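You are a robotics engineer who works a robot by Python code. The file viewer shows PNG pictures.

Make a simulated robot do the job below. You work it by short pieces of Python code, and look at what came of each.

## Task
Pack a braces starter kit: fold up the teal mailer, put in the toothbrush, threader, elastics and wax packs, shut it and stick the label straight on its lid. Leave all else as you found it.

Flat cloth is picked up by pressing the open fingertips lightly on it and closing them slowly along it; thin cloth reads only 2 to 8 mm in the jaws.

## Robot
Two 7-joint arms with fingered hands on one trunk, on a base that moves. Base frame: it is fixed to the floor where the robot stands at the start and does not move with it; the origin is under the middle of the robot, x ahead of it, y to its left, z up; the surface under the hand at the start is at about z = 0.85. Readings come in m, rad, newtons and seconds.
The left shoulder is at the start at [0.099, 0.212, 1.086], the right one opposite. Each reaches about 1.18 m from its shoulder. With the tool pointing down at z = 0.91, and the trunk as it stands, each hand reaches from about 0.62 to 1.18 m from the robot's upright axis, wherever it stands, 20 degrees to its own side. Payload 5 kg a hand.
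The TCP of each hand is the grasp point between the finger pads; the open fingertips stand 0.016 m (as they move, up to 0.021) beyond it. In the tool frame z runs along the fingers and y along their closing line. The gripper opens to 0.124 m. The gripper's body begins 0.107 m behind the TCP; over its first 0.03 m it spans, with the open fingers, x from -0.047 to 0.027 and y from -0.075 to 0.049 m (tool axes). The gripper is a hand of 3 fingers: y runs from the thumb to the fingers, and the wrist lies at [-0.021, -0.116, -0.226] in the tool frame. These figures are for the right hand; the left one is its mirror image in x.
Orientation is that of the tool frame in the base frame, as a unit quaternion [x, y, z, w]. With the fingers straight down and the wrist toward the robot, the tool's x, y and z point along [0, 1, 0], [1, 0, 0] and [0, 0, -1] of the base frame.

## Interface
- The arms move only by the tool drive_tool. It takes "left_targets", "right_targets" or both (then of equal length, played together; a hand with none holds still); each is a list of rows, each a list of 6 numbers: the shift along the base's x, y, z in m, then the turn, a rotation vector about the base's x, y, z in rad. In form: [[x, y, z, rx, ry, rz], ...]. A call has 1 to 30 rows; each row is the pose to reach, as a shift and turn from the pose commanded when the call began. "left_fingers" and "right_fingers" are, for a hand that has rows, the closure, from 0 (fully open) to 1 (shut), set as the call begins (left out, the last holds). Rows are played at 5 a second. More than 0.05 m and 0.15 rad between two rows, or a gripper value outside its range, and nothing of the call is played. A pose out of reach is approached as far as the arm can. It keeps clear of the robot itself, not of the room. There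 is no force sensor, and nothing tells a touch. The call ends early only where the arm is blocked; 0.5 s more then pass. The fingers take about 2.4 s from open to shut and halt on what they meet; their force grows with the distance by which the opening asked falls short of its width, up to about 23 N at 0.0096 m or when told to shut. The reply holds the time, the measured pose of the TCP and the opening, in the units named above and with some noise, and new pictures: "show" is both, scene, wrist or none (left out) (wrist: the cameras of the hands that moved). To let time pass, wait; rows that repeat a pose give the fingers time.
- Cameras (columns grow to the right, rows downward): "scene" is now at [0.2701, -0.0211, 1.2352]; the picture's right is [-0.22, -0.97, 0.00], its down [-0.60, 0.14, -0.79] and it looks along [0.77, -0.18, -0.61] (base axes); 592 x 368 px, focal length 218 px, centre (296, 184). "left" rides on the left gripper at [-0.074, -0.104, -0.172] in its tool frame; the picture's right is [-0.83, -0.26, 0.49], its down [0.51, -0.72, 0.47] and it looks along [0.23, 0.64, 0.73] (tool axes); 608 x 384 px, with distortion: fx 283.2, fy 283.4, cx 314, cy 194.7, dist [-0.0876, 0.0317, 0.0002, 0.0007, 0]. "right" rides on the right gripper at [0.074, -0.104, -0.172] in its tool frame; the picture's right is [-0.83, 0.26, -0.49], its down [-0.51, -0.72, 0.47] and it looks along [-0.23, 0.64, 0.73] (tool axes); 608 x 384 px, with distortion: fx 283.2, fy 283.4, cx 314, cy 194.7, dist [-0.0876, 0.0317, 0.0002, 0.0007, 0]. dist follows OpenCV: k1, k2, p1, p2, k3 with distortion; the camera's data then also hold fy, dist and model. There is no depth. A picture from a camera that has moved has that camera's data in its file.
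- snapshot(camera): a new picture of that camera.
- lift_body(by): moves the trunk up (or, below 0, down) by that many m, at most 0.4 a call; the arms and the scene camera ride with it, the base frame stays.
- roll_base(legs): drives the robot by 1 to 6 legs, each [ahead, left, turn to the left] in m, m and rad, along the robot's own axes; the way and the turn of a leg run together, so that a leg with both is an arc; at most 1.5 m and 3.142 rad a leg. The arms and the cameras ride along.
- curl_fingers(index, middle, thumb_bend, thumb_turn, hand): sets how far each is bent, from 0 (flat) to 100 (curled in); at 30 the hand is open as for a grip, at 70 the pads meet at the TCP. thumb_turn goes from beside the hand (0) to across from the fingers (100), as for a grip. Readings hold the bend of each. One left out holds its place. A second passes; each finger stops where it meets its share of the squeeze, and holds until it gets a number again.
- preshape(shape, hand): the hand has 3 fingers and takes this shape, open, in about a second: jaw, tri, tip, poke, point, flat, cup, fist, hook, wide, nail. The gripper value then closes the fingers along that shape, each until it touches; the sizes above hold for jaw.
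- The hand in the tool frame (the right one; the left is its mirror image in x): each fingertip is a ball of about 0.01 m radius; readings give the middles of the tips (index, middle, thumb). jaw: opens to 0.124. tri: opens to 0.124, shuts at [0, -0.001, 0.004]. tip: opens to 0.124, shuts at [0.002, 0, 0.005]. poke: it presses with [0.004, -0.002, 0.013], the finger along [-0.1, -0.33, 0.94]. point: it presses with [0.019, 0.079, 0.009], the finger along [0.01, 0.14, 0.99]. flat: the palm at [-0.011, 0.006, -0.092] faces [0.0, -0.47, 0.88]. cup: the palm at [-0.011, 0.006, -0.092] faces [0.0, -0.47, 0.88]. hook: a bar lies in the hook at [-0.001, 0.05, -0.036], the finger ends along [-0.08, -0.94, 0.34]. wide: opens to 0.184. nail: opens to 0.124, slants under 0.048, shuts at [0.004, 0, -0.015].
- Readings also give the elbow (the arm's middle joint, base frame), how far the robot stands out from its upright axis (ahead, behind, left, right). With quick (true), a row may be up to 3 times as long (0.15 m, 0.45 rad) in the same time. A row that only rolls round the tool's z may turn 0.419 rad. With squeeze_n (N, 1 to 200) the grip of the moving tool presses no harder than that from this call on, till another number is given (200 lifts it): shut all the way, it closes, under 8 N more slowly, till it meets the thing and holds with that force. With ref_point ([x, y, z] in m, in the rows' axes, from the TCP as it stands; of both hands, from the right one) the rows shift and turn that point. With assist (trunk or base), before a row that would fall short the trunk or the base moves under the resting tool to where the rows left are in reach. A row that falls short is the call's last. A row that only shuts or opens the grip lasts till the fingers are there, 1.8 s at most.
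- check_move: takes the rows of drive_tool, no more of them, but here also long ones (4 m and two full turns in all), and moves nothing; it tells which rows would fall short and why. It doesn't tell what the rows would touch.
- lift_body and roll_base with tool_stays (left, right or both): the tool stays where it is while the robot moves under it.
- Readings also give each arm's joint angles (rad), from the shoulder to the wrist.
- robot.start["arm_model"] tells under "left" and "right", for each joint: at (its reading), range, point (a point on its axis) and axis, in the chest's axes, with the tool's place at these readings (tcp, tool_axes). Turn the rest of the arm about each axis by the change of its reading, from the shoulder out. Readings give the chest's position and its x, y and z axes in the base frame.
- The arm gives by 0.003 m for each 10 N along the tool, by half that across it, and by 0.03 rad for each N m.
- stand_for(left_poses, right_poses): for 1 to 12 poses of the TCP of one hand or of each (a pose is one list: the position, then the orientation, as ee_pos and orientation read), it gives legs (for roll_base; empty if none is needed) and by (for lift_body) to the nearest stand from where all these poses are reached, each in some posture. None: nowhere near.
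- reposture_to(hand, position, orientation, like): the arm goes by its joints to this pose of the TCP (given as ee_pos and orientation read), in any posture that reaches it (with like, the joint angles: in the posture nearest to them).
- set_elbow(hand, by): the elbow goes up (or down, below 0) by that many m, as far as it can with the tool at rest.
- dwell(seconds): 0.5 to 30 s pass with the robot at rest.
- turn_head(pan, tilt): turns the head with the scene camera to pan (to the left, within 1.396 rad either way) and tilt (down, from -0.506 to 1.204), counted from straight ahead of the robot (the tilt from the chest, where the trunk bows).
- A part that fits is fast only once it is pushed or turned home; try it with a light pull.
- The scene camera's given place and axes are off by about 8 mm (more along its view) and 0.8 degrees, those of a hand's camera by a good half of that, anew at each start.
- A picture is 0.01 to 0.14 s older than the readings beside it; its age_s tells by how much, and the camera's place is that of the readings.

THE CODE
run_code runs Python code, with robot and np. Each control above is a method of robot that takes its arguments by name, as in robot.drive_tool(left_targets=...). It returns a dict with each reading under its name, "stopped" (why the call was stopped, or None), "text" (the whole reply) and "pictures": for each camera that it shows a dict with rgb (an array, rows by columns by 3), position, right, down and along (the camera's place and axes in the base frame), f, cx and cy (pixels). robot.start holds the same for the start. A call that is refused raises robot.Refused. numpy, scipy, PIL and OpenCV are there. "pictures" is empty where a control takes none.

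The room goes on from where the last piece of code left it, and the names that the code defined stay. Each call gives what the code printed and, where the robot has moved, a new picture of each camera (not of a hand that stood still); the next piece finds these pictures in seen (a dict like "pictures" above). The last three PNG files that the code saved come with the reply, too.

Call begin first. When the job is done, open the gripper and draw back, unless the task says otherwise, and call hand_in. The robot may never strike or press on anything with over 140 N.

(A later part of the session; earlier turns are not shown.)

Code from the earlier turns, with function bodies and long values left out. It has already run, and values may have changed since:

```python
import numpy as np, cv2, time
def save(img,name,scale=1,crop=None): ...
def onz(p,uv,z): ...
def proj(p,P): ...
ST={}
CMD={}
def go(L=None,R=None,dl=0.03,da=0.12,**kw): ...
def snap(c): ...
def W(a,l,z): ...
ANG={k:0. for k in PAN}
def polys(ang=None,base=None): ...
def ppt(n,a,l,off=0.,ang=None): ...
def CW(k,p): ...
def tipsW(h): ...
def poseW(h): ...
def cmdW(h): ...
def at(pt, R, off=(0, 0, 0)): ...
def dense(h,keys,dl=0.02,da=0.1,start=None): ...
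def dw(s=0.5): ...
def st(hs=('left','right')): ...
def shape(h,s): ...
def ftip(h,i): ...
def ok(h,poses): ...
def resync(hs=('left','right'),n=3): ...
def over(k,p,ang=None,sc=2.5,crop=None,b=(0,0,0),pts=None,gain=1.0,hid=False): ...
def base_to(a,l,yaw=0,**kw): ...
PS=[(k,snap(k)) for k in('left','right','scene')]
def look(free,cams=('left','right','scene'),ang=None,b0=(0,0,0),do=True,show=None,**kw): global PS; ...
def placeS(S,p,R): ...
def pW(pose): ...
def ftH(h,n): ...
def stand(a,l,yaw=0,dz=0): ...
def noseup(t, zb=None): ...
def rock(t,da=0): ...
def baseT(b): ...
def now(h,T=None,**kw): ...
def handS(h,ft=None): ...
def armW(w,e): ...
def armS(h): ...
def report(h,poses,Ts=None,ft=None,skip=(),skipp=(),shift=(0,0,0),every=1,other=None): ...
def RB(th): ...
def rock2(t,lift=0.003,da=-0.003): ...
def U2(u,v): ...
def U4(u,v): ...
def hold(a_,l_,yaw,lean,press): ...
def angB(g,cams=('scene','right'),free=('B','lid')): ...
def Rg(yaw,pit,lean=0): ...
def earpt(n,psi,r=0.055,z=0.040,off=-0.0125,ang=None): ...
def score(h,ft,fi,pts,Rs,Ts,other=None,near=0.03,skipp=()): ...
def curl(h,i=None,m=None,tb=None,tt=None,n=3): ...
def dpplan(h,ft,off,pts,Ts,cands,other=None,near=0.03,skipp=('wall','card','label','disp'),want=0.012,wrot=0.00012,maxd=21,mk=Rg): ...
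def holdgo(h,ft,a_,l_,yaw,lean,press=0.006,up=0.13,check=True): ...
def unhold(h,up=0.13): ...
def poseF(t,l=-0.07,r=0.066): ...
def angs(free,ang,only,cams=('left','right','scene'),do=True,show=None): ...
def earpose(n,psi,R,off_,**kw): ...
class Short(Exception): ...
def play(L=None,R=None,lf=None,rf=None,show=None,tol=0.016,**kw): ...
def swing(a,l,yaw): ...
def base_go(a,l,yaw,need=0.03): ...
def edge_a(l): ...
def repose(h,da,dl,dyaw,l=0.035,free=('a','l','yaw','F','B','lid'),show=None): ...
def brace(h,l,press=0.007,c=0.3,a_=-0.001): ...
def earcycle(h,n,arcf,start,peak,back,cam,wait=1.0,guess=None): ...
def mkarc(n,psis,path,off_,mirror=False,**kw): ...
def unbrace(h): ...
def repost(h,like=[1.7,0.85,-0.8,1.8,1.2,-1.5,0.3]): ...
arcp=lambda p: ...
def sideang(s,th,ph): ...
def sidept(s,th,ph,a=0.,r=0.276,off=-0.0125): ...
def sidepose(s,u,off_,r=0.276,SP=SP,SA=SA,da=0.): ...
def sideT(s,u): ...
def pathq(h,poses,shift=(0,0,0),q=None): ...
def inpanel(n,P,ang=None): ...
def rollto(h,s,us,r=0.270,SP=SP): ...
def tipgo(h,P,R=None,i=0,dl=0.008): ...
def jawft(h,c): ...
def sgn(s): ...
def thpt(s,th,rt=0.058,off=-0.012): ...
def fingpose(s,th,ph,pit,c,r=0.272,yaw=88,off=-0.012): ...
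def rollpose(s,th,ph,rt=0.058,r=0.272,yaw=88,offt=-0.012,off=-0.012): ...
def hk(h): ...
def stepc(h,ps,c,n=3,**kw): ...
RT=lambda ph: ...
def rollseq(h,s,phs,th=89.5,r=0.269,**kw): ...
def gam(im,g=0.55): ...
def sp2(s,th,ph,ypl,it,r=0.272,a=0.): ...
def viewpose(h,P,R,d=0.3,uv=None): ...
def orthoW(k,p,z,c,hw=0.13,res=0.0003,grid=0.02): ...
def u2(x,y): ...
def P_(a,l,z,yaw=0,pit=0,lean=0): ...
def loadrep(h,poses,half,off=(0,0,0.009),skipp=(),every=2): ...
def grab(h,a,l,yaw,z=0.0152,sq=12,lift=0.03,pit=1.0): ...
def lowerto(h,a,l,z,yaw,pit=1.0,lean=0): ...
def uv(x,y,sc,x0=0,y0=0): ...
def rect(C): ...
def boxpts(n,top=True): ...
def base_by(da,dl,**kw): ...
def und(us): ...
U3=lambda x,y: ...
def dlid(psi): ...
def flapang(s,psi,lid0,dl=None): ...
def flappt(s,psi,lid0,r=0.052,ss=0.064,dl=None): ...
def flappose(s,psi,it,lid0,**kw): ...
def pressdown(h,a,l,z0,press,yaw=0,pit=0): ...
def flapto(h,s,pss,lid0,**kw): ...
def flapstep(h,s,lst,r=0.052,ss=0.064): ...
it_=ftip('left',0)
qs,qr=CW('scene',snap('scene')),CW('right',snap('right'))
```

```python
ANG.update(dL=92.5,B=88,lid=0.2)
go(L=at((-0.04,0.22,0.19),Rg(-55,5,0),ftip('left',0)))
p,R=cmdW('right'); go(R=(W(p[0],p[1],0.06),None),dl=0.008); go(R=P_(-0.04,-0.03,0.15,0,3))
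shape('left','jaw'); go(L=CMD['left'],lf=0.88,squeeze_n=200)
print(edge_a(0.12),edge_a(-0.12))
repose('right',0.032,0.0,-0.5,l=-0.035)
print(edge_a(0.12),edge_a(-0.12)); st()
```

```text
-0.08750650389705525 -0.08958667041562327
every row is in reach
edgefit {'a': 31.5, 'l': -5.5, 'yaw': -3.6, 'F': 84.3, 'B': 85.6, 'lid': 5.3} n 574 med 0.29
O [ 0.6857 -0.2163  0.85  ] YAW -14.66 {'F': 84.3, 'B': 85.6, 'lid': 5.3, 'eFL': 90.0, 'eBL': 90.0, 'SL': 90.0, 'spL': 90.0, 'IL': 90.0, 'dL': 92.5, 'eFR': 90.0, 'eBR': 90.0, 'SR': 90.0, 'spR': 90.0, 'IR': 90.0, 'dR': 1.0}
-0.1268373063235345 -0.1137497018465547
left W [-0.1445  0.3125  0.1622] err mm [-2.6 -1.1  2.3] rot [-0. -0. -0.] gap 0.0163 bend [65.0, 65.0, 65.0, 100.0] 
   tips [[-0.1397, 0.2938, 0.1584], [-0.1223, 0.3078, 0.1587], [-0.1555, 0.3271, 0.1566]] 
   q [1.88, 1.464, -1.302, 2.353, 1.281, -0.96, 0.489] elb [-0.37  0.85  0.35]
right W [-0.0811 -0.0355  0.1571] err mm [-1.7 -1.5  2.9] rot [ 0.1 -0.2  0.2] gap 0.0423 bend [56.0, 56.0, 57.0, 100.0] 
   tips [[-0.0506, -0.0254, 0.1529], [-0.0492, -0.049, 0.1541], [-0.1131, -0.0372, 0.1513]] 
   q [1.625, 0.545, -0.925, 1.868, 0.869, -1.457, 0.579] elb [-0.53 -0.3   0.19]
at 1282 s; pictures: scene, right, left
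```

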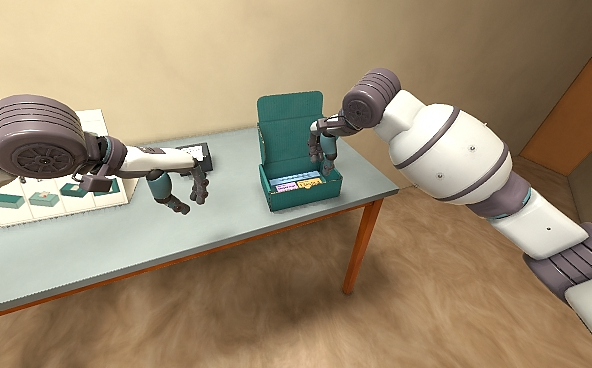

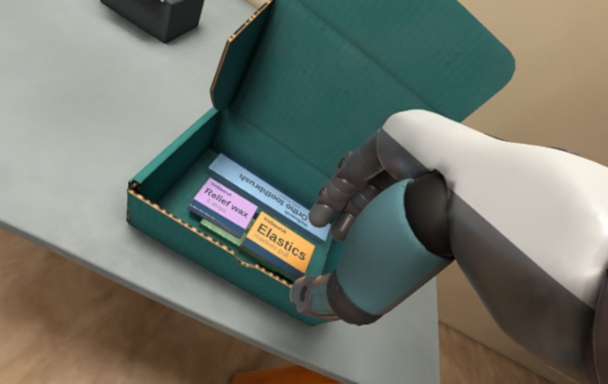

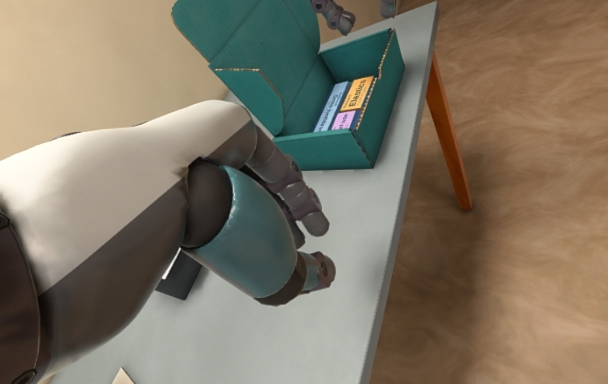

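```python
go(L=P_(-0.06,0.2,0.2,-15,0),R=P_(-0.06,-0.22,0.2,10,0),dl=0.025)
base_to(-0.84,0.0,0,tool_stays='both'); resync()
go(L=P_(-0.05,0.11,0.19,0,0),R=P_(0.03,-0.38,0.19,55,3),dl=0.025)
base_to(-0.76,-0.28,24,tool_stays='both'); resync()
def onefinger(h):
    shape(h,'flat'); 
    for k in range(6):
        curl(h,i=12,m=100-(k%2)*2,n=1)
        if ST[h+'_bend'][1]>=97 and k>0: break
    print(ST[h+'_bend'],ftip(h,0))
onefinger('right'); st()
look(['a','l','yaw','F','B','lid'])
pL=snap('left'); save(pL['rgb'],'a.png',3,crop=(300,60,608,384))
```

```text
base [-0.8458 -0.0023  0.    ] -0.00911632201514223
base [-0.7566 -0.2865  0.    ] 23.883223734940188
[12.0, 98.0, 34.0, 17.0] [ 0.0127  0.1024 -0.013 ]
left W [-0.052   0.1123  0.1911] err mm [ 0. -0.  0.] rot [0. 0. 0.] gap 0.0162 bend [65.0, 65.0, 65.0, 100.0] 
   tips [[-0.0348, 0.1044, 0.1857], [-0.0349, 0.1268, 0.186], [-0.0707, 0.1127, 0.1872]] 
   q [1.991, 0.717, -1.337, 1.777, 1.155, -1.237, 0.665] elb [-0.54  0.36  0.34]
right W [ 0.0319 -0.3778  0.1918] err mm [0. 0. 0.] rot [-0.  0.  0.] gap 0.0527 bend [12.0, 98.0, 34.0, 17.0] 
   tips [[0.0785, -0.2867, 0.2103], [0.0357, -0.3972, 0.2576], [0.0266, -0.2946, 0.253]] 
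   q [1.286, 1.319, -0.546, 1.948, 1.508, -1.164, -0.033] elb [-0.3  -0.82  0.29]
edgefit {'a': -0.4, 'l': 0.2, 'yaw': 0.1, 'F': 86.2, 'B': 87.9, 'lid': 1.8} n 1144 med 0.42
O [ 0.6853 -0.2161  0.85  ] YAW -14.59 {'F': 86.2, 'B': 87.9, 'lid': 1.8, 'eFL': 90.0, 'eBL': 90.0, 'SL': 90.0, 'spL': 90.0, 'IL': 90.0, 'dL': 92.5, 'eFR': 90.0, 'eBR': 90.0, 'SR': 90.0, 'spR': 90.0, 'IR': 90.0, 'dR': 1.0}
at 1322 s; pictures: scene, right, left, a.png
```

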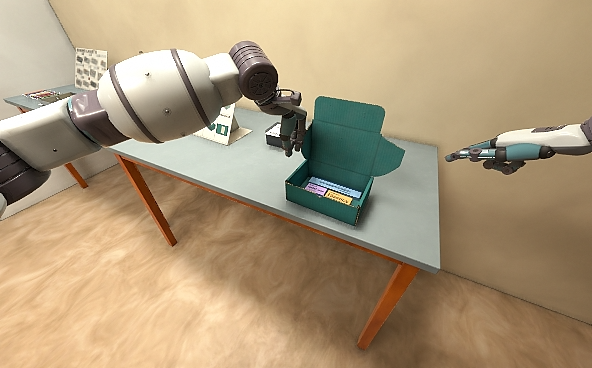

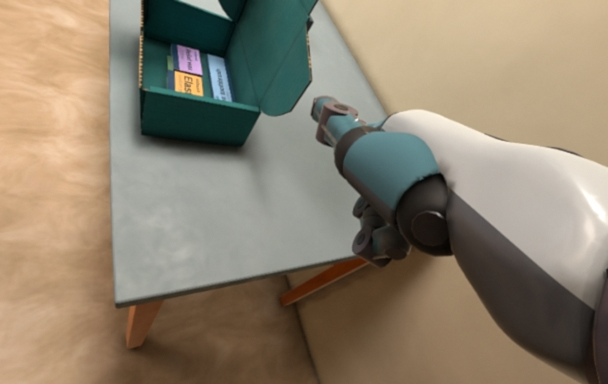

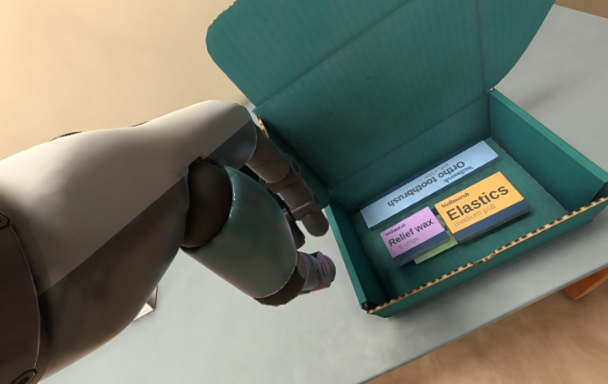

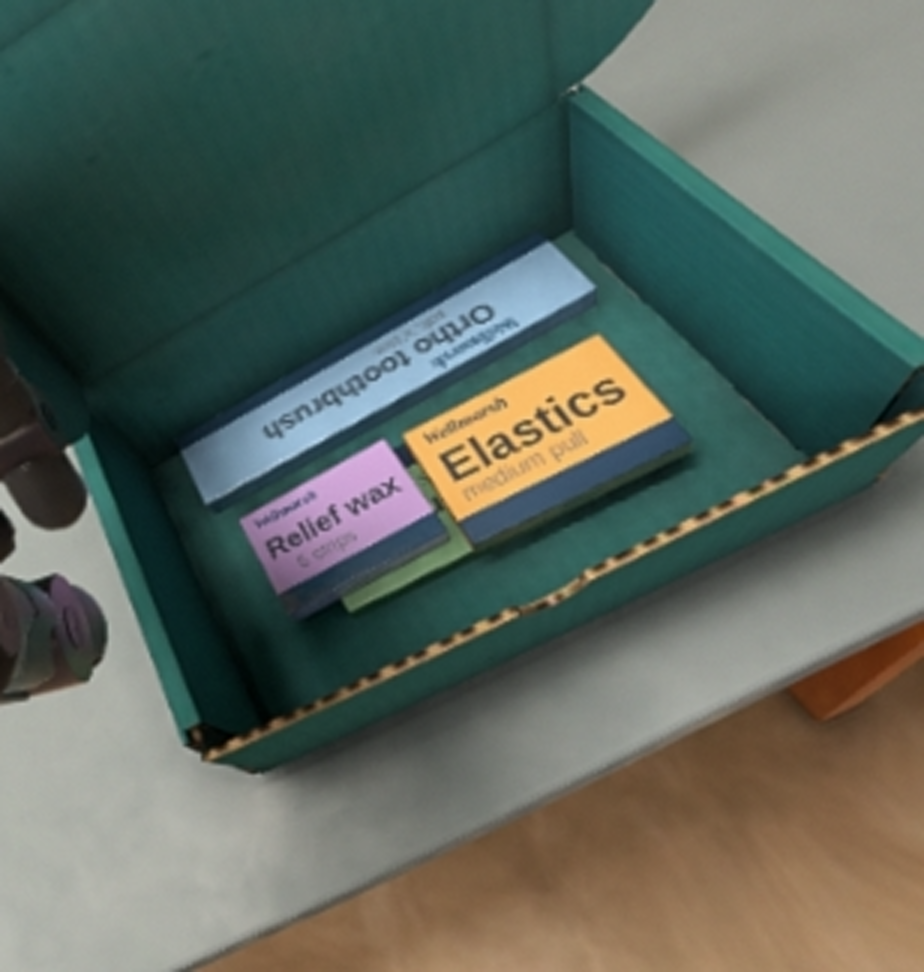

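```python
q=CW('left',pL); rect([onz(q,uv(*u,3,300,60),0.029) for u in((240,517),(385,437),(445,522),(292,607))])
go(L=P_(-0.03,0.04,0.15,0,1),lf=0.94)
pressdown('left',-0.009,0.029,0.045,0.0065,pit=1)
lid0=ANG['lid']; it=ftip('right',0)
oth=np.vstack([placeS(handS('left')[0],*poseW('left')),armS('left')])
s0=flappose('R',-14,it,lid0); Rs=pW(s0)[1]; P0=flappt('R',-14,lid0); print(P0)
keys=[at((0.105,-0.26,0.17),Rg(85,12,12),it),at(P0+[0.008,-0.055,0.0],Rs,it),s0]
report('right',dense('right',keys,dl=0.03),other=oth,every=2)
print(ok('right',keys+[flappose('R',p,it,lid0) for p in(20,60,100,135)]))
```

```text
centre [-0.0064  0.0444  0.029 ] e1 0.0685 @-88.6 e2 0.0452 @-177.4
e0 [1.9 0.6 0.6]
left W [-0.0098  0.0297  0.0439] err mm [1.  1.3 6. ] rot [-0.  -0.1  0.2] gap 0.0068 bend [68.0, 67.0, 68.0, 100.0] 
   tips [[0.0033, 0.0213, 0.0397], [0.004, 0.0438, 0.0398], [-0.025, 0.0292, 0.0404]] 
   q [1.831, 0.562, -1.44, 1.714, 0.892, -1.11, 0.827] elb [-0.48  0.32  0.26]
[ 0.1041 -0.1574  0.1483]
0 ik 0.000 mg 0.65 [ 1.3  1.3 -0.5  1.9  1.6 -1.2 -0.2] dR/idxT:85 lid/idxT:158 tuck/idxT:166 hh 261
2 ik 0.000 mg 0.76 [ 1.3  1.2 -0.5  1.7  1.8 -1.2 -0.5] dR/idxT:75 lid/idxT:148 tuck/idxT:160 hh 269
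4 ik 0.000 mg 0.62 [ 1.4  1.1 -0.6  1.5  1.9 -1.4 -0.7] dR/idxT:70 lid/idxT:142 tuck/idxT:157 hh 271
6 ik 0.000 mg 0.46 [ 1.4  0.9 -0.6  1.2  1.9 -1.6 -0.9] dR/idxT:57 lid/idxT:128 SR/idxT:140 hh 257
8 ik 0.000 mg 0.35 [ 1.6  0.8 -0.8  1.   2.  -1.7 -1.1] dR/idxT:39 lid/idxT:106 SR/idxT:116 hh 236
10 ik 0.000 mg 0.37 [ 1.7  0.8 -1.   0.9  2.2 -1.6 -1.2] dR/idxT:18 lid/idxT:68 SR/idxT:83 hh 199
11 ik 0.000 mg 0.40 [ 1.7  0.8 -1.   0.9  2.2 -1.6 -1.1] dR/idxT:14 lid/idxT:41 SR/idxT:65 hh 172
every row is in reach
at 1328 s; pictures: scene, left
```

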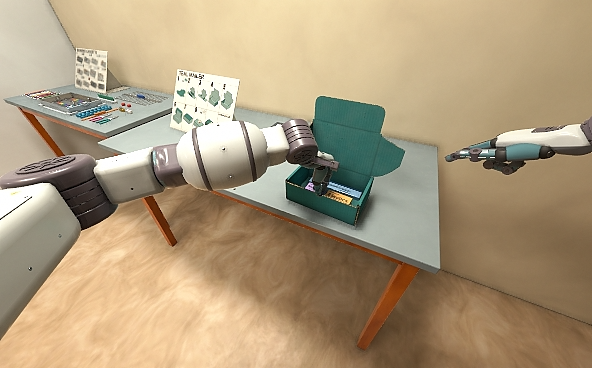

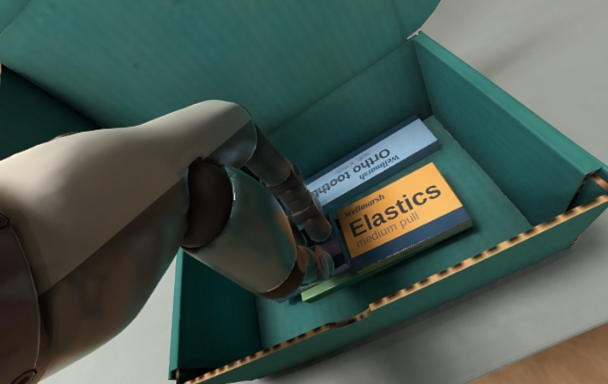

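```python
p,R=cmdW('left'); go(L=(W(p[0],p[1],p[2]-0.0015),None))
play(R=dense('right',keys,dl=0.02,da=0.08))
flapstep('right','R',[(0,90),(12,97),(26,101),(42,102),(58,101),(74,98),(90,95)],r=0.052)
ANG.update(dR=90,B=89,lid=6)
look(['a','l','yaw','lid','dR'],show=('left','right','scene'),rngs=(14,8,5,3,2))
print(inpanel('dR',tipsW('right')[0]))
```

```text
0 90 [ 0.0127  0.1024 -0.013 ] [ 0.0899 -0.1612  0.1483] 12.0
12 97 [ 0.0146  0.1069 -0.0176] [ 0.073  -0.16    0.1535] 7.0
26 101 [ 0.0143  0.1089 -0.0202] [ 0.0568 -0.1605  0.1485] 6.0
42 102 [ 0.0147  0.1102 -0.0199] [ 0.0416 -0.1574  0.144 ] 5.0
58 101 [ 0.0134  0.1086 -0.0187] [ 0.0316 -0.1514  0.14  ] 6.0
74 98 [ 0.0139  0.1096 -0.0191] [ 0.0232 -0.1344  0.1431] 6.0
90 95 [ 0.0148  0.1088 -0.019 ] [ 0.0185 -0.1224  0.1451] 6.0
edgefit {'a': 1.2, 'l': 0.7, 'yaw': -1.4, 'lid': 11.5, 'dR': 82.5} n 785 med 0.35
O [ 0.6866 -0.2157  0.85  ] YAW -15.99 {'F': 86.2, 'B': 89.0, 'lid': 11.5, 'eFL': 90.0, 'eBL': 90.0, 'SL': 90.0, 'spL': 90.0, 'IL': 90.0, 'dL': 92.5, 'eFR': 90.0, 'eBR': 90.0, 'SR': 90.0, 'spR': 90.0, 'IR': 90.0, 'dR': 82.5}
[ 0.229  -0.1564 -0.0066]
at 1341 s; pictures: scene, right, left, a.png, b.png, c.png
```

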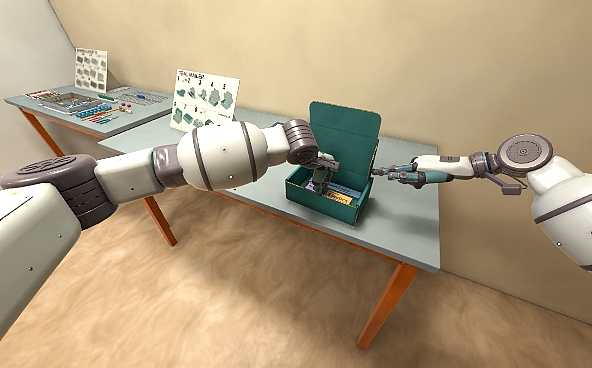

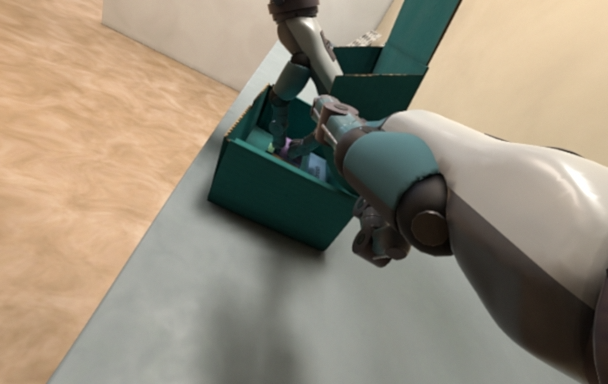

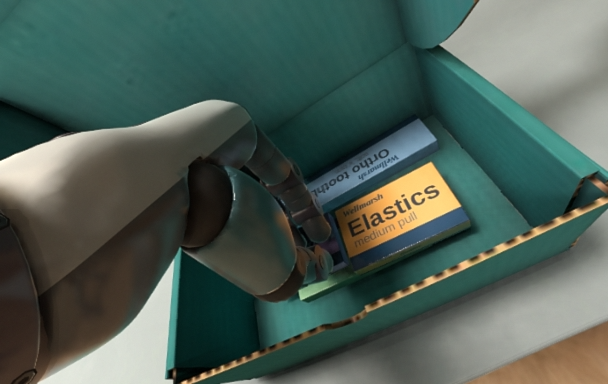

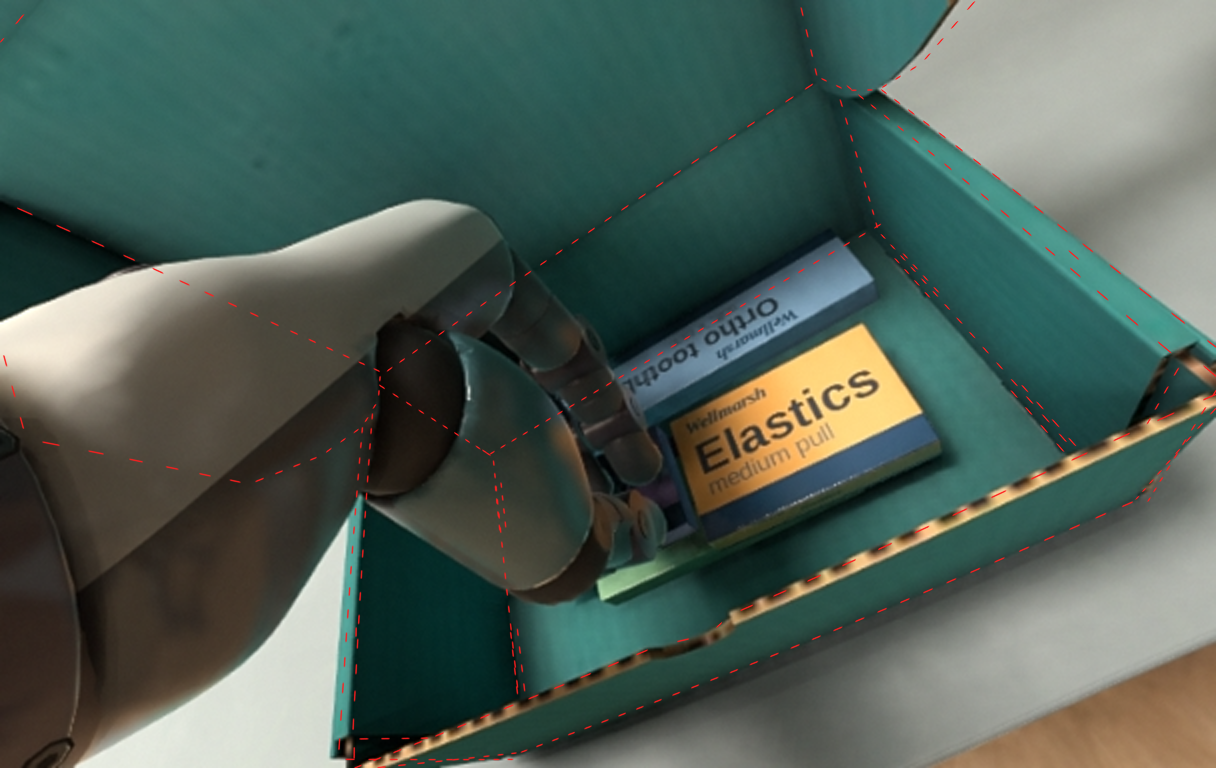

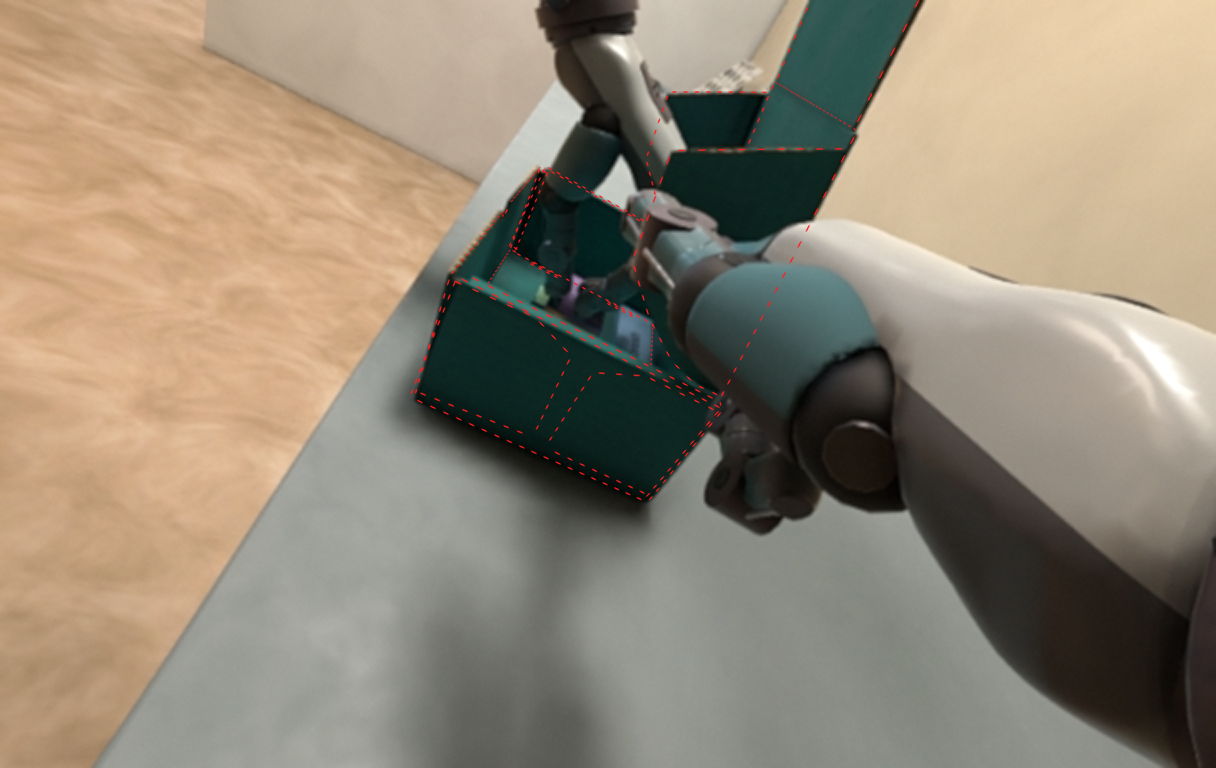

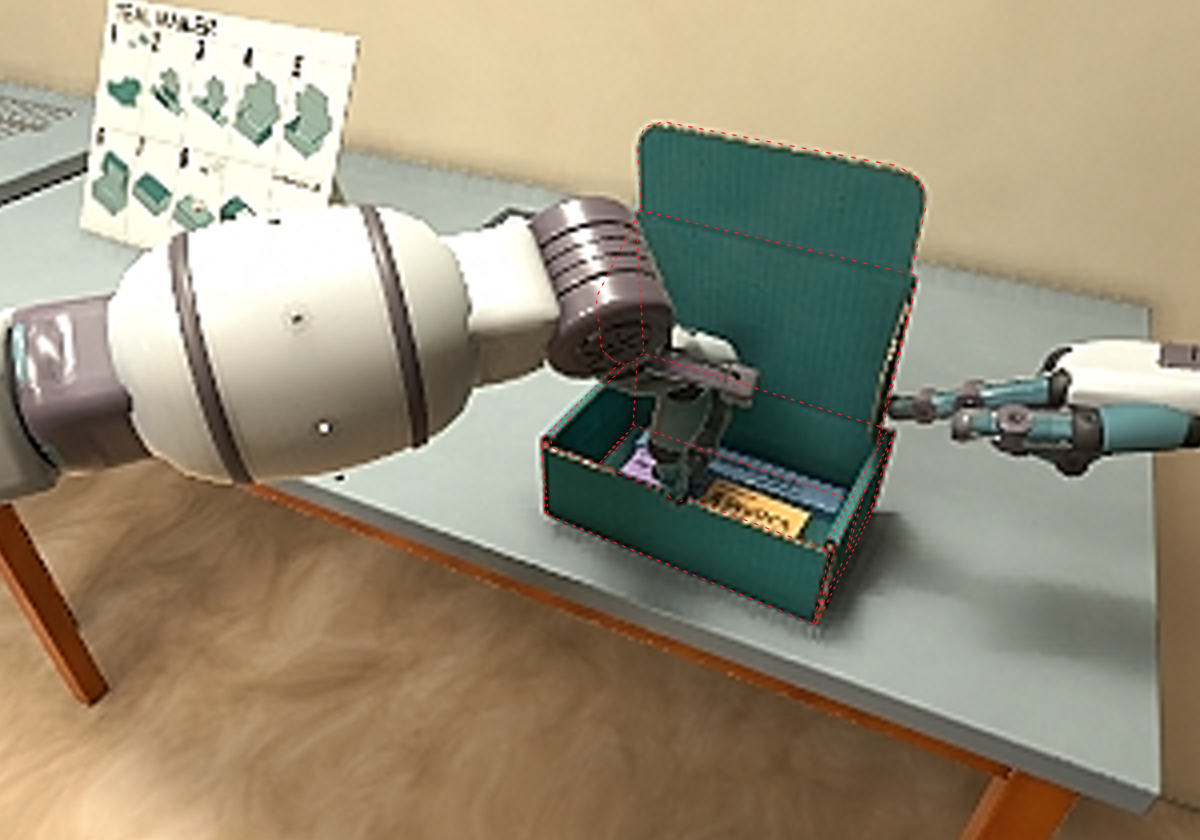

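```python
flapstep('right','R',[(100,96),(110,94),(120,92),(130,90)],r=0.049)
ANG.update(dR=128,B=88,lid=4)
look(['a','l','yaw','lid','dR'],show=('left',),rngs=(14,8,5,3,2)); print(inpanel('dR',tipsW('right')[0]))
import shutil; shutil.copy('a.png','pk.png')
it_=ftip('right',0)
play(R=dense('right',[flappose('R',p,it_,0.,r=0.05,ss=0.064,dl=92-ANG['B']) for p in(118,104,90,72)],dl=0.008))
go(R=at((0.0,-0.18,0.16),Rg(75,15,5),it_),dl=0.015); dw(1.0)
ANG.update(dR=89,B=88,lid=3)
look(['a','l','yaw','lid'],rngs=(14,8,5,3,2))
pl=snap('left'); ps=snap('scene')
save(over('left',pl,sc=3,crop=(300,0,608,200)),'b.png'); save(over('scene',ps,sc=7,crop=(280,85,420,235)),'c.png')
```

```text
100 96 [ 0.0148  0.1088 -0.019 ] [ 0.0195 -0.1132  0.1442] 6.0
110 94 [ 0.0149  0.1083 -0.0184] [ 0.0225 -0.1051  0.1469] 7.0
120 92 [ 0.0149  0.1083 -0.0184] [ 0.0245 -0.0953  0.1474] 7.0
130 90 [ 0.0149  0.1083 -0.0184] [ 0.0294 -0.0882  0.1497] 7.0
edgefit {'a': 0.7, 'l': -0.4, 'yaw': 0.1, 'lid': 4.8, 'dR': 127.3} n 857 med 0.44
O [ 0.6872 -0.2162  0.85  ] YAW -15.85 {'F': 86.2, 'B': 88.0, 'lid': 4.8, 'eFL': 90.0, 'eBL': 90.0, 'SL': 90.0, 'spL': 90.0, 'IL': 90.0, 'dL': 92.5, 'eFR': 90.0, 'eBR': 90.0, 'SR': 90.0, 'spR': 90.0, 'IR': 90.0, 'dR': 127.3}
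[ 0.2266 -0.1609 -0.011 ]
edgefit {'a': 0.1, 'l': -0.0, 'yaw': 0.2, 'lid': 4.1} n 802 med 0.31
O [ 0.6872 -0.2163  0.85  ] YAW -15.64 {'F': 86.2, 'B': 88.0, 'lid': 4.1, 'eFL': 90.0, 'eBL': 90.0, 'SL': 90.0, 'spL': 90.0, 'IL': 90.0, 'dL': 92.5, 'eFR': 90.0, 'eBR': 90.0, 'SR': 90.0, 'spR': 90.0, 'IR': 90.0, 'dR': 89.0}
at 1350 s; pictures: scene, right, pk.png, b.png, c.png
```

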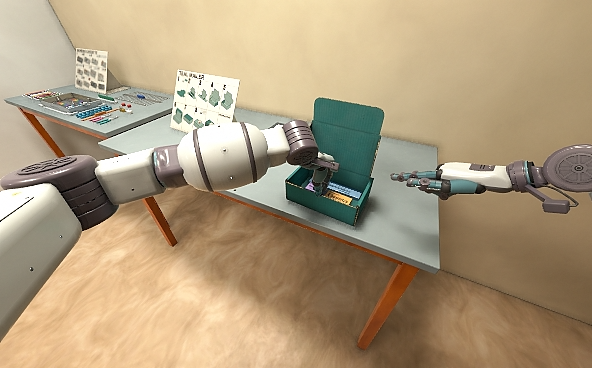

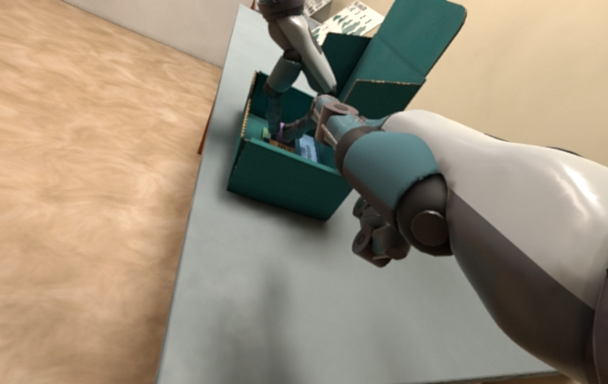

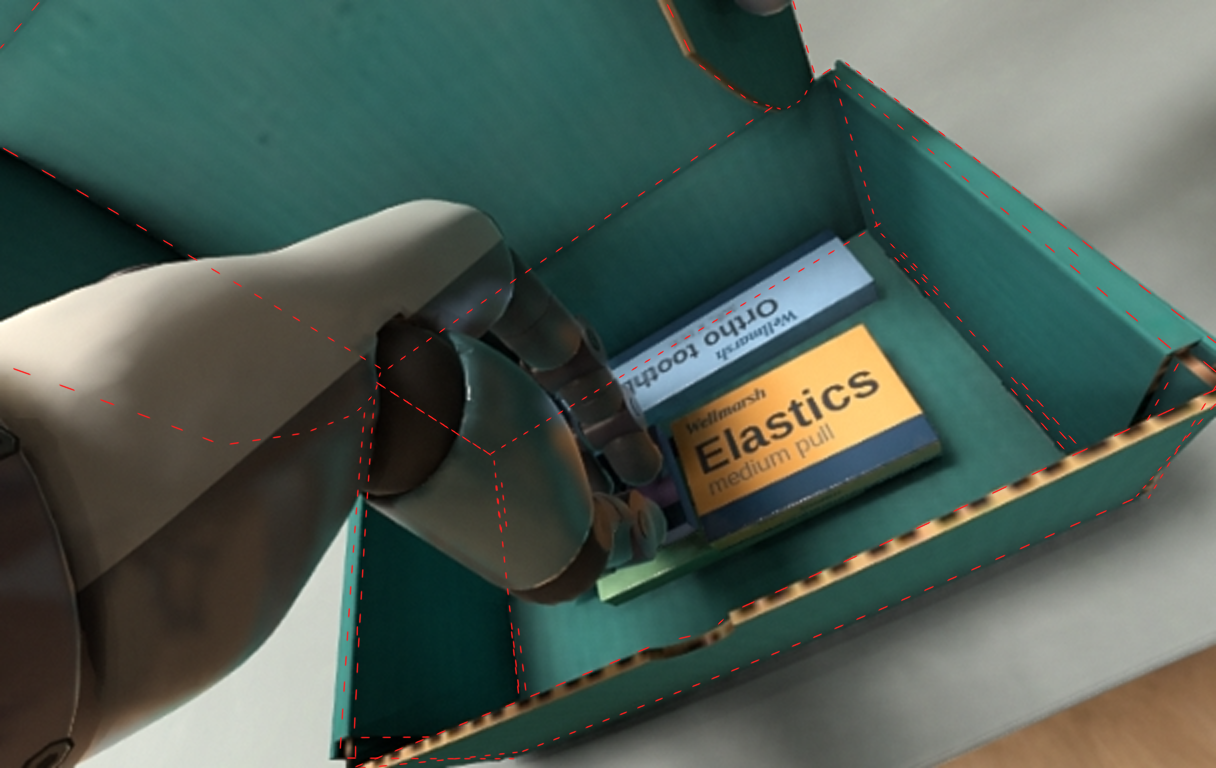

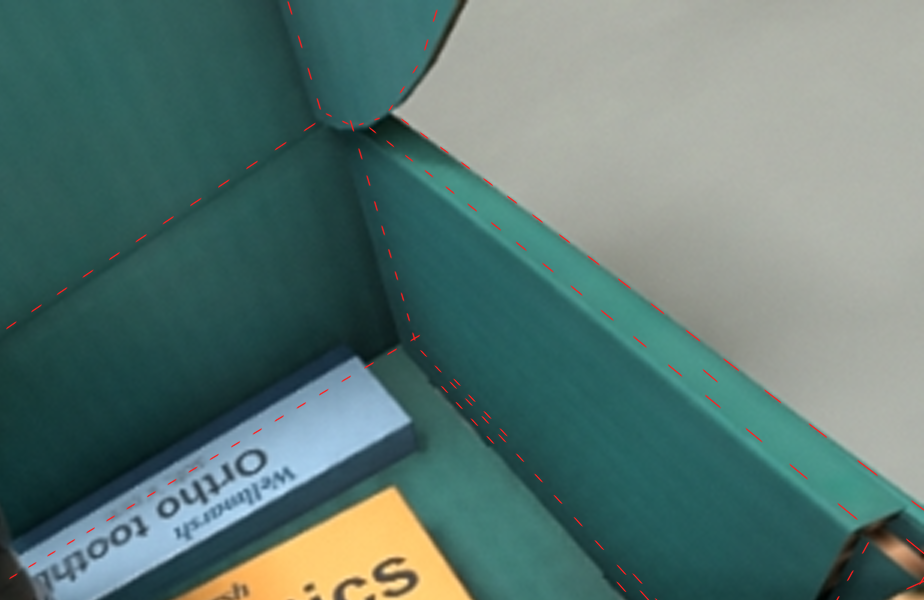

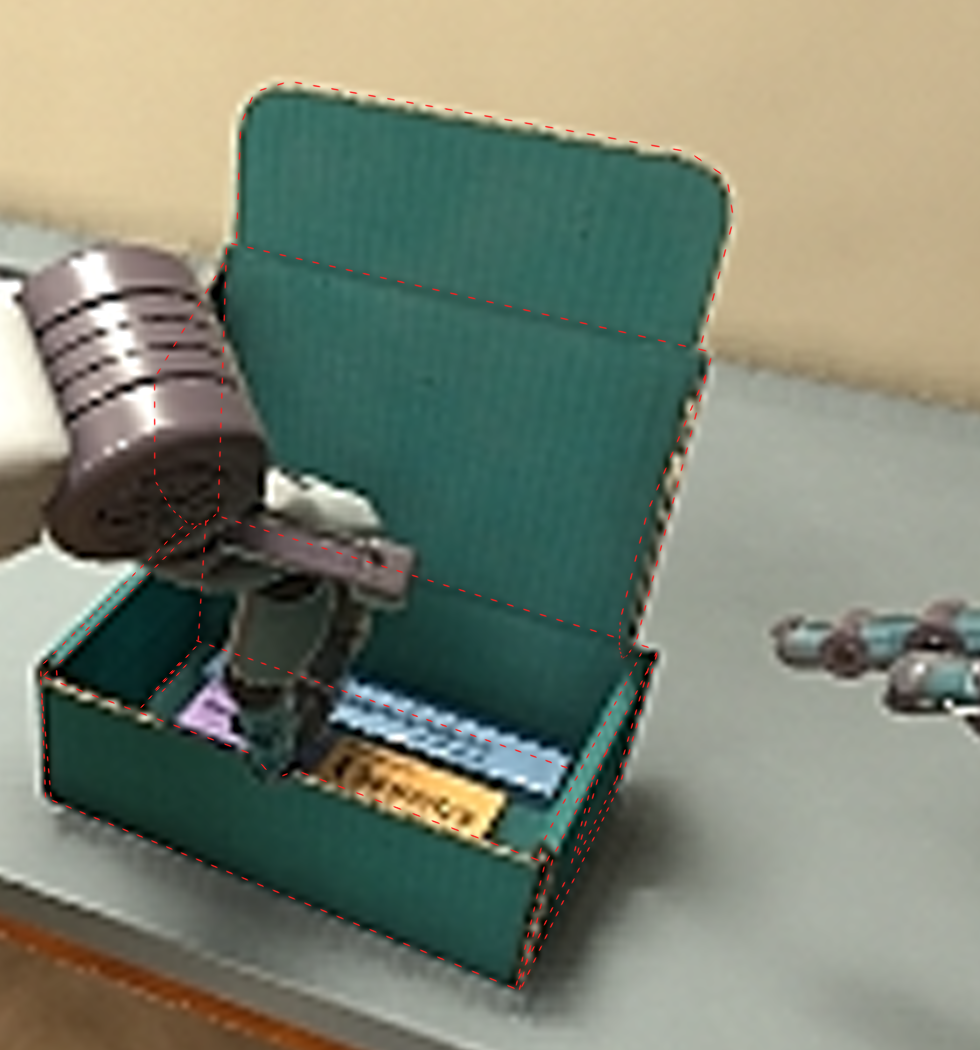

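```python
it_=ftip('right',0)
play(R=dense('right',[flappose('R',72,it_,0.,r=0.05,ss=0.064,dl=92-ANG['B'])],dl=0.012))
flapstep('right','R',[(90,93),(105,93),(118,92),(128,90)],r=0.049); dw(0.5)
it_=ftip('right',0)
play(R=dense('right',[flappose('R',p,it_,0.,r=0.05,ss=0.064,dl=92-ANG['B']) for p in(118,104,90,72)],dl=0.008))
go(R=at((0.0,-0.18,0.16),Rg(75,15,5),it_),dl=0.015); dw(1.0)
look(['a','l','yaw','lid'],rngs=(14,8,5,3,2))
pl=snap('left'); ps=snap('scene')
save(over('left',pl,sc=3,crop=(300,0,608,200)),'b.png'); save(over('scene',ps,sc=7,crop=(280,85,420,235)),'c.png')
```

```text
90 93 [ 0.0169  0.1124 -0.0217] [ 0.0242 -0.1221  0.1468] 4.0
105 93 [ 0.0194  0.1145 -0.0257] [ 0.0215 -0.1083  0.1512] 2.0
118 92 [ 0.0197  0.1149 -0.0259] [ 0.0251 -0.0964  0.1469] 1.0
128 90 [ 0.0213  0.1148 -0.0251] [ 0.0289 -0.088   0.1495] 1.0
edgefit {'a': -0.7, 'l': 0.2, 'yaw': -0.2, 'lid': 3.9} n 821 med 0.38
O [ 0.6866 -0.2159  0.85  ] YAW -15.86 {'F': 86.2, 'B': 88.0, 'lid': 3.9, 'eFL': 90.0, 'eBL': 90.0, 'SL': 90.0, 'spL': 90.0, 'IL': 90.0, 'dL': 92.5, 'eFR': 90.0, 'eBR': 90.0, 'SR': 90.0, 'spR': 90.0, 'IR': 90.0, 'dR': 89.0}
at 1361 s; pictures: scene, right, b.png, c.png
```

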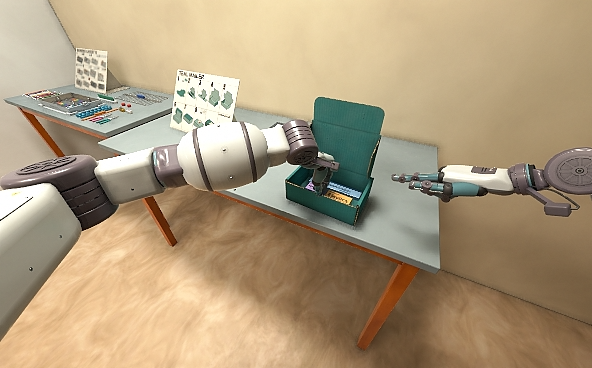

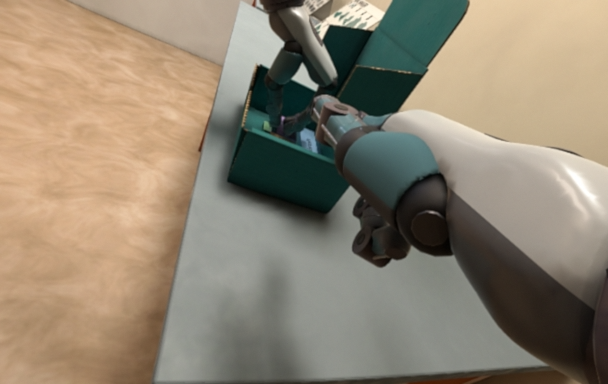

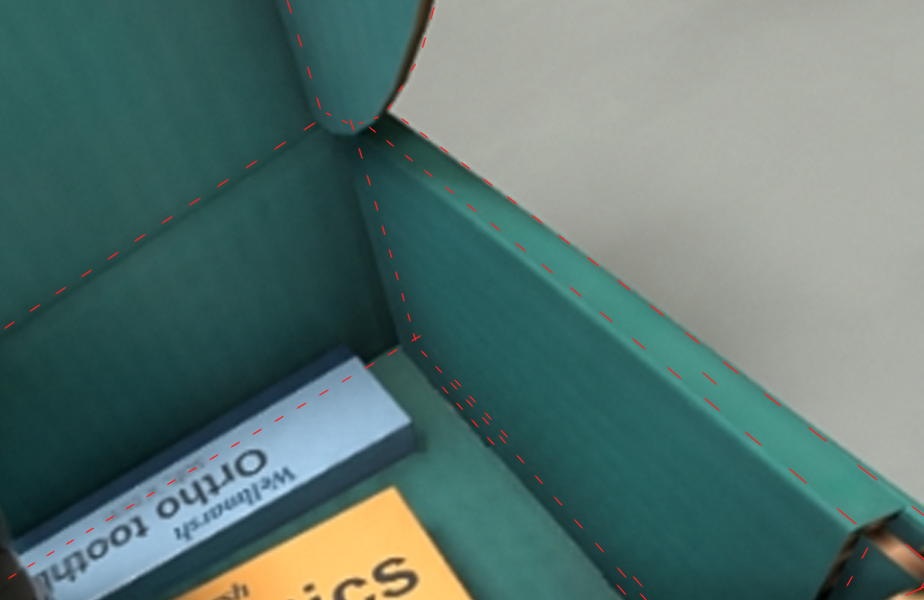

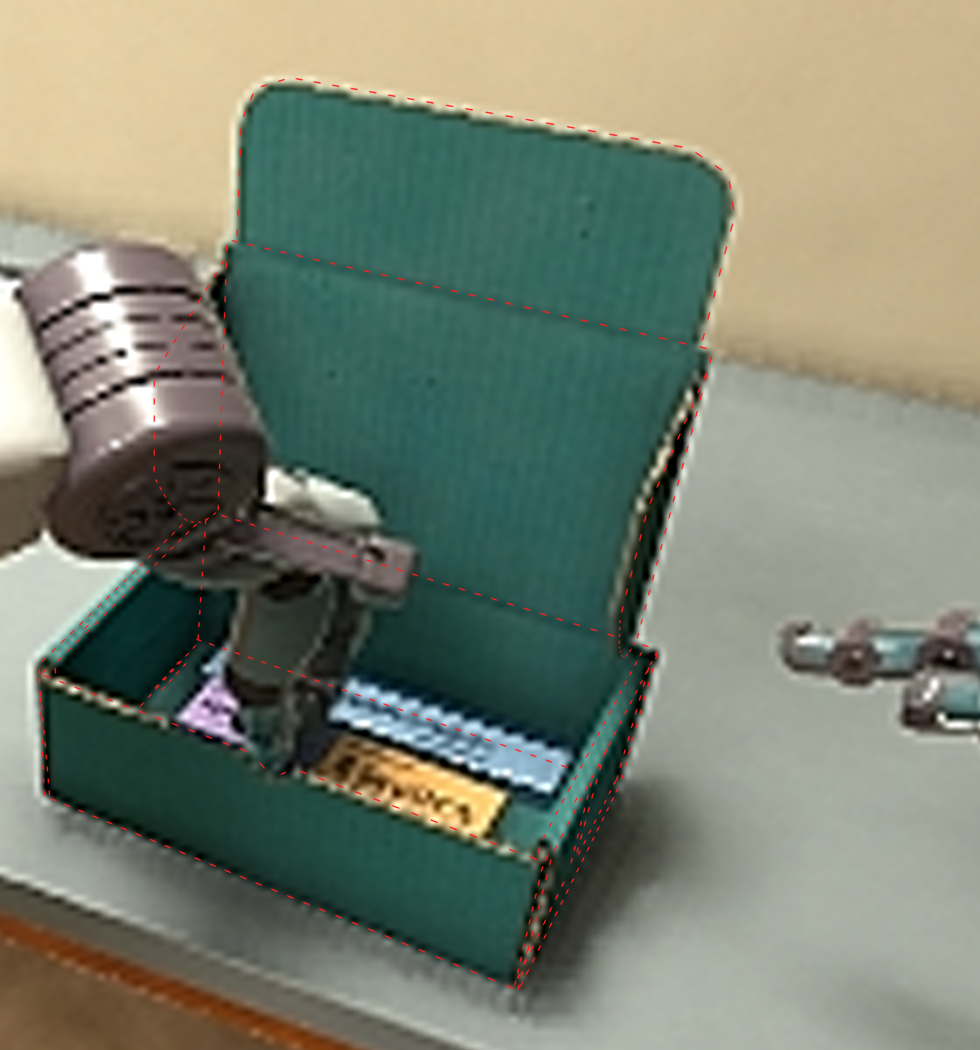

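```python
ANG.update(dR=91)
go(R=at((-0.03,-0.24,0.2),Rg(50,5,0),ftip('right',0)))
p,R=cmdW('left'); go(L=(W(p[0],p[1],0.065),None),dl=0.008); go(L=P_(-0.04,0.035,0.14,0,3)); go(L=P_(-0.09,0.14,0.19,0,3))
shape('right','jaw'); go(R=CMD['right'],rf=0.6,squeeze_n=200)
look(['a','l','yaw','F','B','lid'])
def tuckang(tot,psi): return {'lid':tot-ANG['B'],'tuck':psi}
def tuckpinch(tot,psi,lead=15,r=0.058,l=-0.0):
    return at(ppt('tuck',0.310+r,l,0,tuckang(tot,psi)),Rg(0,tot-90+psi+lead,0),(0,0,0.004))
def cage(tot,psi,s=0.108,r=0.05,l=0.0,offt=-0.012,offf=-0.012):
    an=tuckang(tot,psi); Pf=ppt('lid',0.159+s,l,offf,an); Pt=ppt('tuck',0.310+r,l,offt,an); d=Pf-Pt
    pit=np.degrees(np.arctan2(d[2],d[0])); c=1-(np.linalg.norm(d)/2-0.0105)/0.061
    return at((Pt+Pf)/2,Rg(0,pit,0),(0,0,0.004)),c,pit
ftW=np.array([[-0.008,0.089,-0.008],[0.015,0.089,-0.007],[0,-0.089,-0.009]])
AN=at((0,0.102,0.046),Rg(0,0,-58),(0.002,0,-0.008))
RP=[tuckpinch(92,0,12),tuckpinch(88,40,5),tuckpinch(85,80,-5),tuckpinch(85,105,-15)]+[cage(t,p)[0] for t,p in((100,70),(130,85),(153,103),(178,92))]
print([np.round(cage(t,p)[1:],2) for t,p in((100,70),(130,85),(153,103),(178,92))])
for sd in[(-0.85,0,0),(-0.85,0.15,0),(-0.85,0.15,-10),(-0.8,0.2,-10),(-0.85,0.25,-15),(-0.9,0.2,-10)]:
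    sh=stand(*sd); o=pathq('right',RP,sh); r=pathq('left',[AN],sh)[0]
    print(sd,'R e %.3f mg %.2f'%(max(x[1] for x in o),min(x[2] for x in o)),o[0][0].round(1),o[3][0].round(1),o[-2][0].round(1),'L %.3f %.2f'%(r[1],r[2]),r[0].round(1))
```

```text
edgefit {'a': -0.1, 'l': 0.3, 'yaw': 0.2, 'F': 84.2, 'B': 87.4, 'lid': 5.5} n 1096 med 0.31
O [ 0.6866 -0.2156  0.85  ] YAW -15.64 {'F': 84.2, 'B': 87.4, 'lid': 5.5, 'eFL': 90.0, 'eBL': 90.0, 'SL': 90.0, 'spL': 90.0, 'IL': 90.0, 'dL': 92.5, 'eFR': 90.0, 'eBR': 90.0, 'SR': 90.0, 'spR': 90.0, 'IR': 90.0, 'dR': 91.0}
[array([  0.43, -42.44]), array([ 0.48, -4.31]), array([ 0.54, 28.59]), array([ 0.5 , 47.52])]
(-0.85, 0, 0) R e 0.000 mg 0.28 [ 1.9  0.4 -1.   1.5  0.6 -1.5  0.9] [ 1.5  0.5 -1.3  1.8 -1.1 -1.2  1.7] [ 2.3  0.5 -2.   2.   0.4 -1.3  1.9] L 0.000 0.91 [ 1.2  0.6 -0.6  1.6  1.3 -0.8  0.7]
(-0.85, 0.15, 0) R e 0.000 mg 0.31 [ 1.8  0.6 -0.9  1.6  0.7 -1.5  0.8] [ 1.2  0.7 -0.8  1.9 -1.2 -0.8  1.8] [ 2.2  0.9 -2.   2.1  0.3 -1.1  1.7] L 0.000 0.84 [ 1.2  0.4 -0.7  1.6  1.  -0.8  1. ]
(-0.85, 0.15, -10) R e 0.000 mg 0.19 [ 1.9  0.4 -1.   1.5  0.7 -1.4  0.7] [ 1.2  0.4 -0.9  1.7 -1.3 -0.7  1.8] [ 1.9  0.7 -1.5  2.   0.3 -1.2  1.4] L 0.000 0.79 [ 1.1  0.7 -0.6  1.7  1.  -0.7  1.1]
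(-0.8, 0.2, -10) R e 0.000 mg 0.33 [ 1.8  0.5 -0.9  1.7  0.7 -1.5  0.7] [ 1.1  0.5 -0.8  1.9 -1.3 -0.7  1.7] [ 2.2  0.8 -1.9  2.1  0.3 -1.1  1.7] L 0.000 0.67 [ 1.1  0.6 -0.6  1.8  0.8 -0.8  1.3]
(-0.85, 0.25, -15) R e 0.090 mg 0.02 [ 1.9  0.4 -0.9  1.4  0.8 -1.3  0.6] [ 1.   0.1 -0.4  1.7 -1.7 -0.1  1.9] [ 1.  -0.1 -0.1  2.  -2.8  1.3  3. ] L 0.000 0.79 [ 1.1  0.6 -0.6  1.7  0.8 -0.7  1.3]
(-0.9, 0.2, -10) R e 0.045 mg 0.18 [ 1.9  0.4 -0.9  1.3  0.7 -1.3  0.6] [ 1.1  0.3 -0.6  1.6 -1.5 -0.4  1.9] [ 1.6  0.7 -1.2  1.9  0.3 -1.1  1.1] L 0.000 0.93 [ 1.2  0.5 -0.6  1.5  1.  -0.7  1. ]
at 1371 s; pictures: scene, right, left
```

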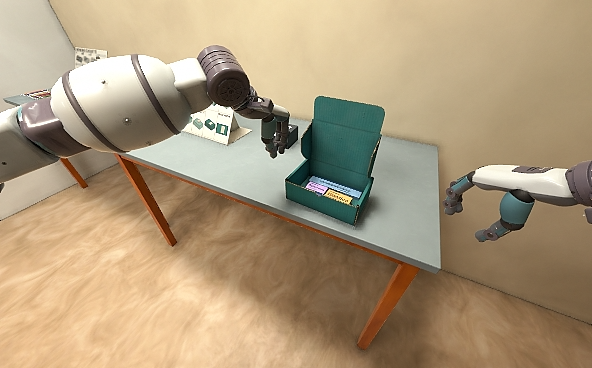

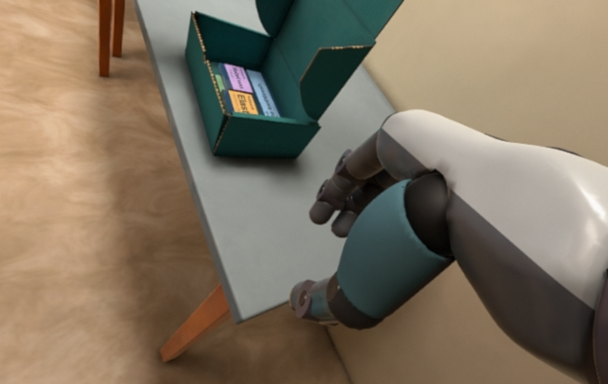

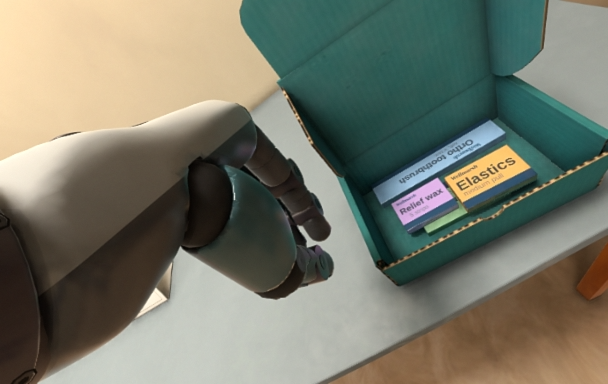

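```python
go(L=P_(-0.07,0.22,0.19,0,0),R=P_(-0.05,-0.26,0.22,20,0))
base_to(-0.88,0.04,0,tool_stays='both'); resync()
go(L=at((-0.02,0.27,0.11),Rg(0,0,-58),(0,0,0)),da=0.1)
shape('left','wide'); go(L=CMD['left'],lf=0.0,squeeze_n=200); shape('left','wide'); dw(1.0); print(ST['left_finger_gap'],ST['left_fingertips'],ST['left_bend'])
ftW0=np.array(ST['left_fingertips'])
play(L=[CMD['left']]*3,lf=0.14); dw(0.5); print(ST['left_finger_gap'],ST['left_fingertips'],ST['left_bend'])
ftW=np.array(ST['left_fingertips'])
play(L=[CMD['left']]*3,lf=0.0); dw(0.5)
look(['a','l','yaw','F','B','lid']); st()
```

```text
base [-0.8786  0.0444  0.    ] -0.7473467472425082
0.1832 [[-0.0094, 0.1007, -0.0196], [0.0162, 0.1007, -0.0174], [-0.0002, -0.1029, -0.0187]] [15.0, 16.0, 0.0, 100.0]
0.1577 [[-0.0083, 0.0887, -0.0071], [0.0158, 0.088, -0.0048], [-0.0007, -0.0902, -0.0084]] [23.0, 23.0, 0.0, 100.0]
edgefit {'a': 1.4, 'l': 0.2, 'yaw': -0.3, 'F': 83.9, 'B': 89.2, 'lid': 2.4} n 1214 med 0.42
O [ 0.688  -0.2158  0.85  ] YAW -15.91 {'F': 83.9, 'B': 89.2, 'lid': 2.4, 'eFL': 90.0, 'eBL': 90.0, 'SL': 90.0, 'spL': 90.0, 'IL': 90.0, 'dL': 92.5, 'eFR': 90.0, 'eBR': 90.0, 'SR': 90.0, 'spR': 90.0, 'IR': 90.0, 'dR': 91.0}
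left W [-0.0246  0.2695  0.1113] err mm [-1.9 -0.2  1.3] rot [ 0.2  0.2 -0.3] gap 0.1837 bend [15.0, 16.0, 0.0, 100.0] 
   tips [[0.0762, 0.281, 0.1287], [0.0762, 0.2939, 0.1069], [-0.1271, 0.2854, 0.1211]] 
   q [1.492, 0.995, -1.031, 1.534, 1.918, -0.588, 0.473] elb [-0.55  0.63  0.22]
right W [-0.0539 -0.2652  0.2187] err mm [0. 0. 0.] rot [-0. -0. -0.] gap 0.0488 bend [54.0, 54.0, 54.0, 100.0] 
   tips [[-0.0244, -0.2463, 0.2131], [-0.0161, -0.2682, 0.2133], [-0.0887, -0.2773, 0.2142]] 
   q [1.581, 0.817, -0.639, 1.665, 1.089, -1.494, 0.209] elb [-0.49 -0.51  0.22]
at 1399 s; pictures: scene, right, left
```

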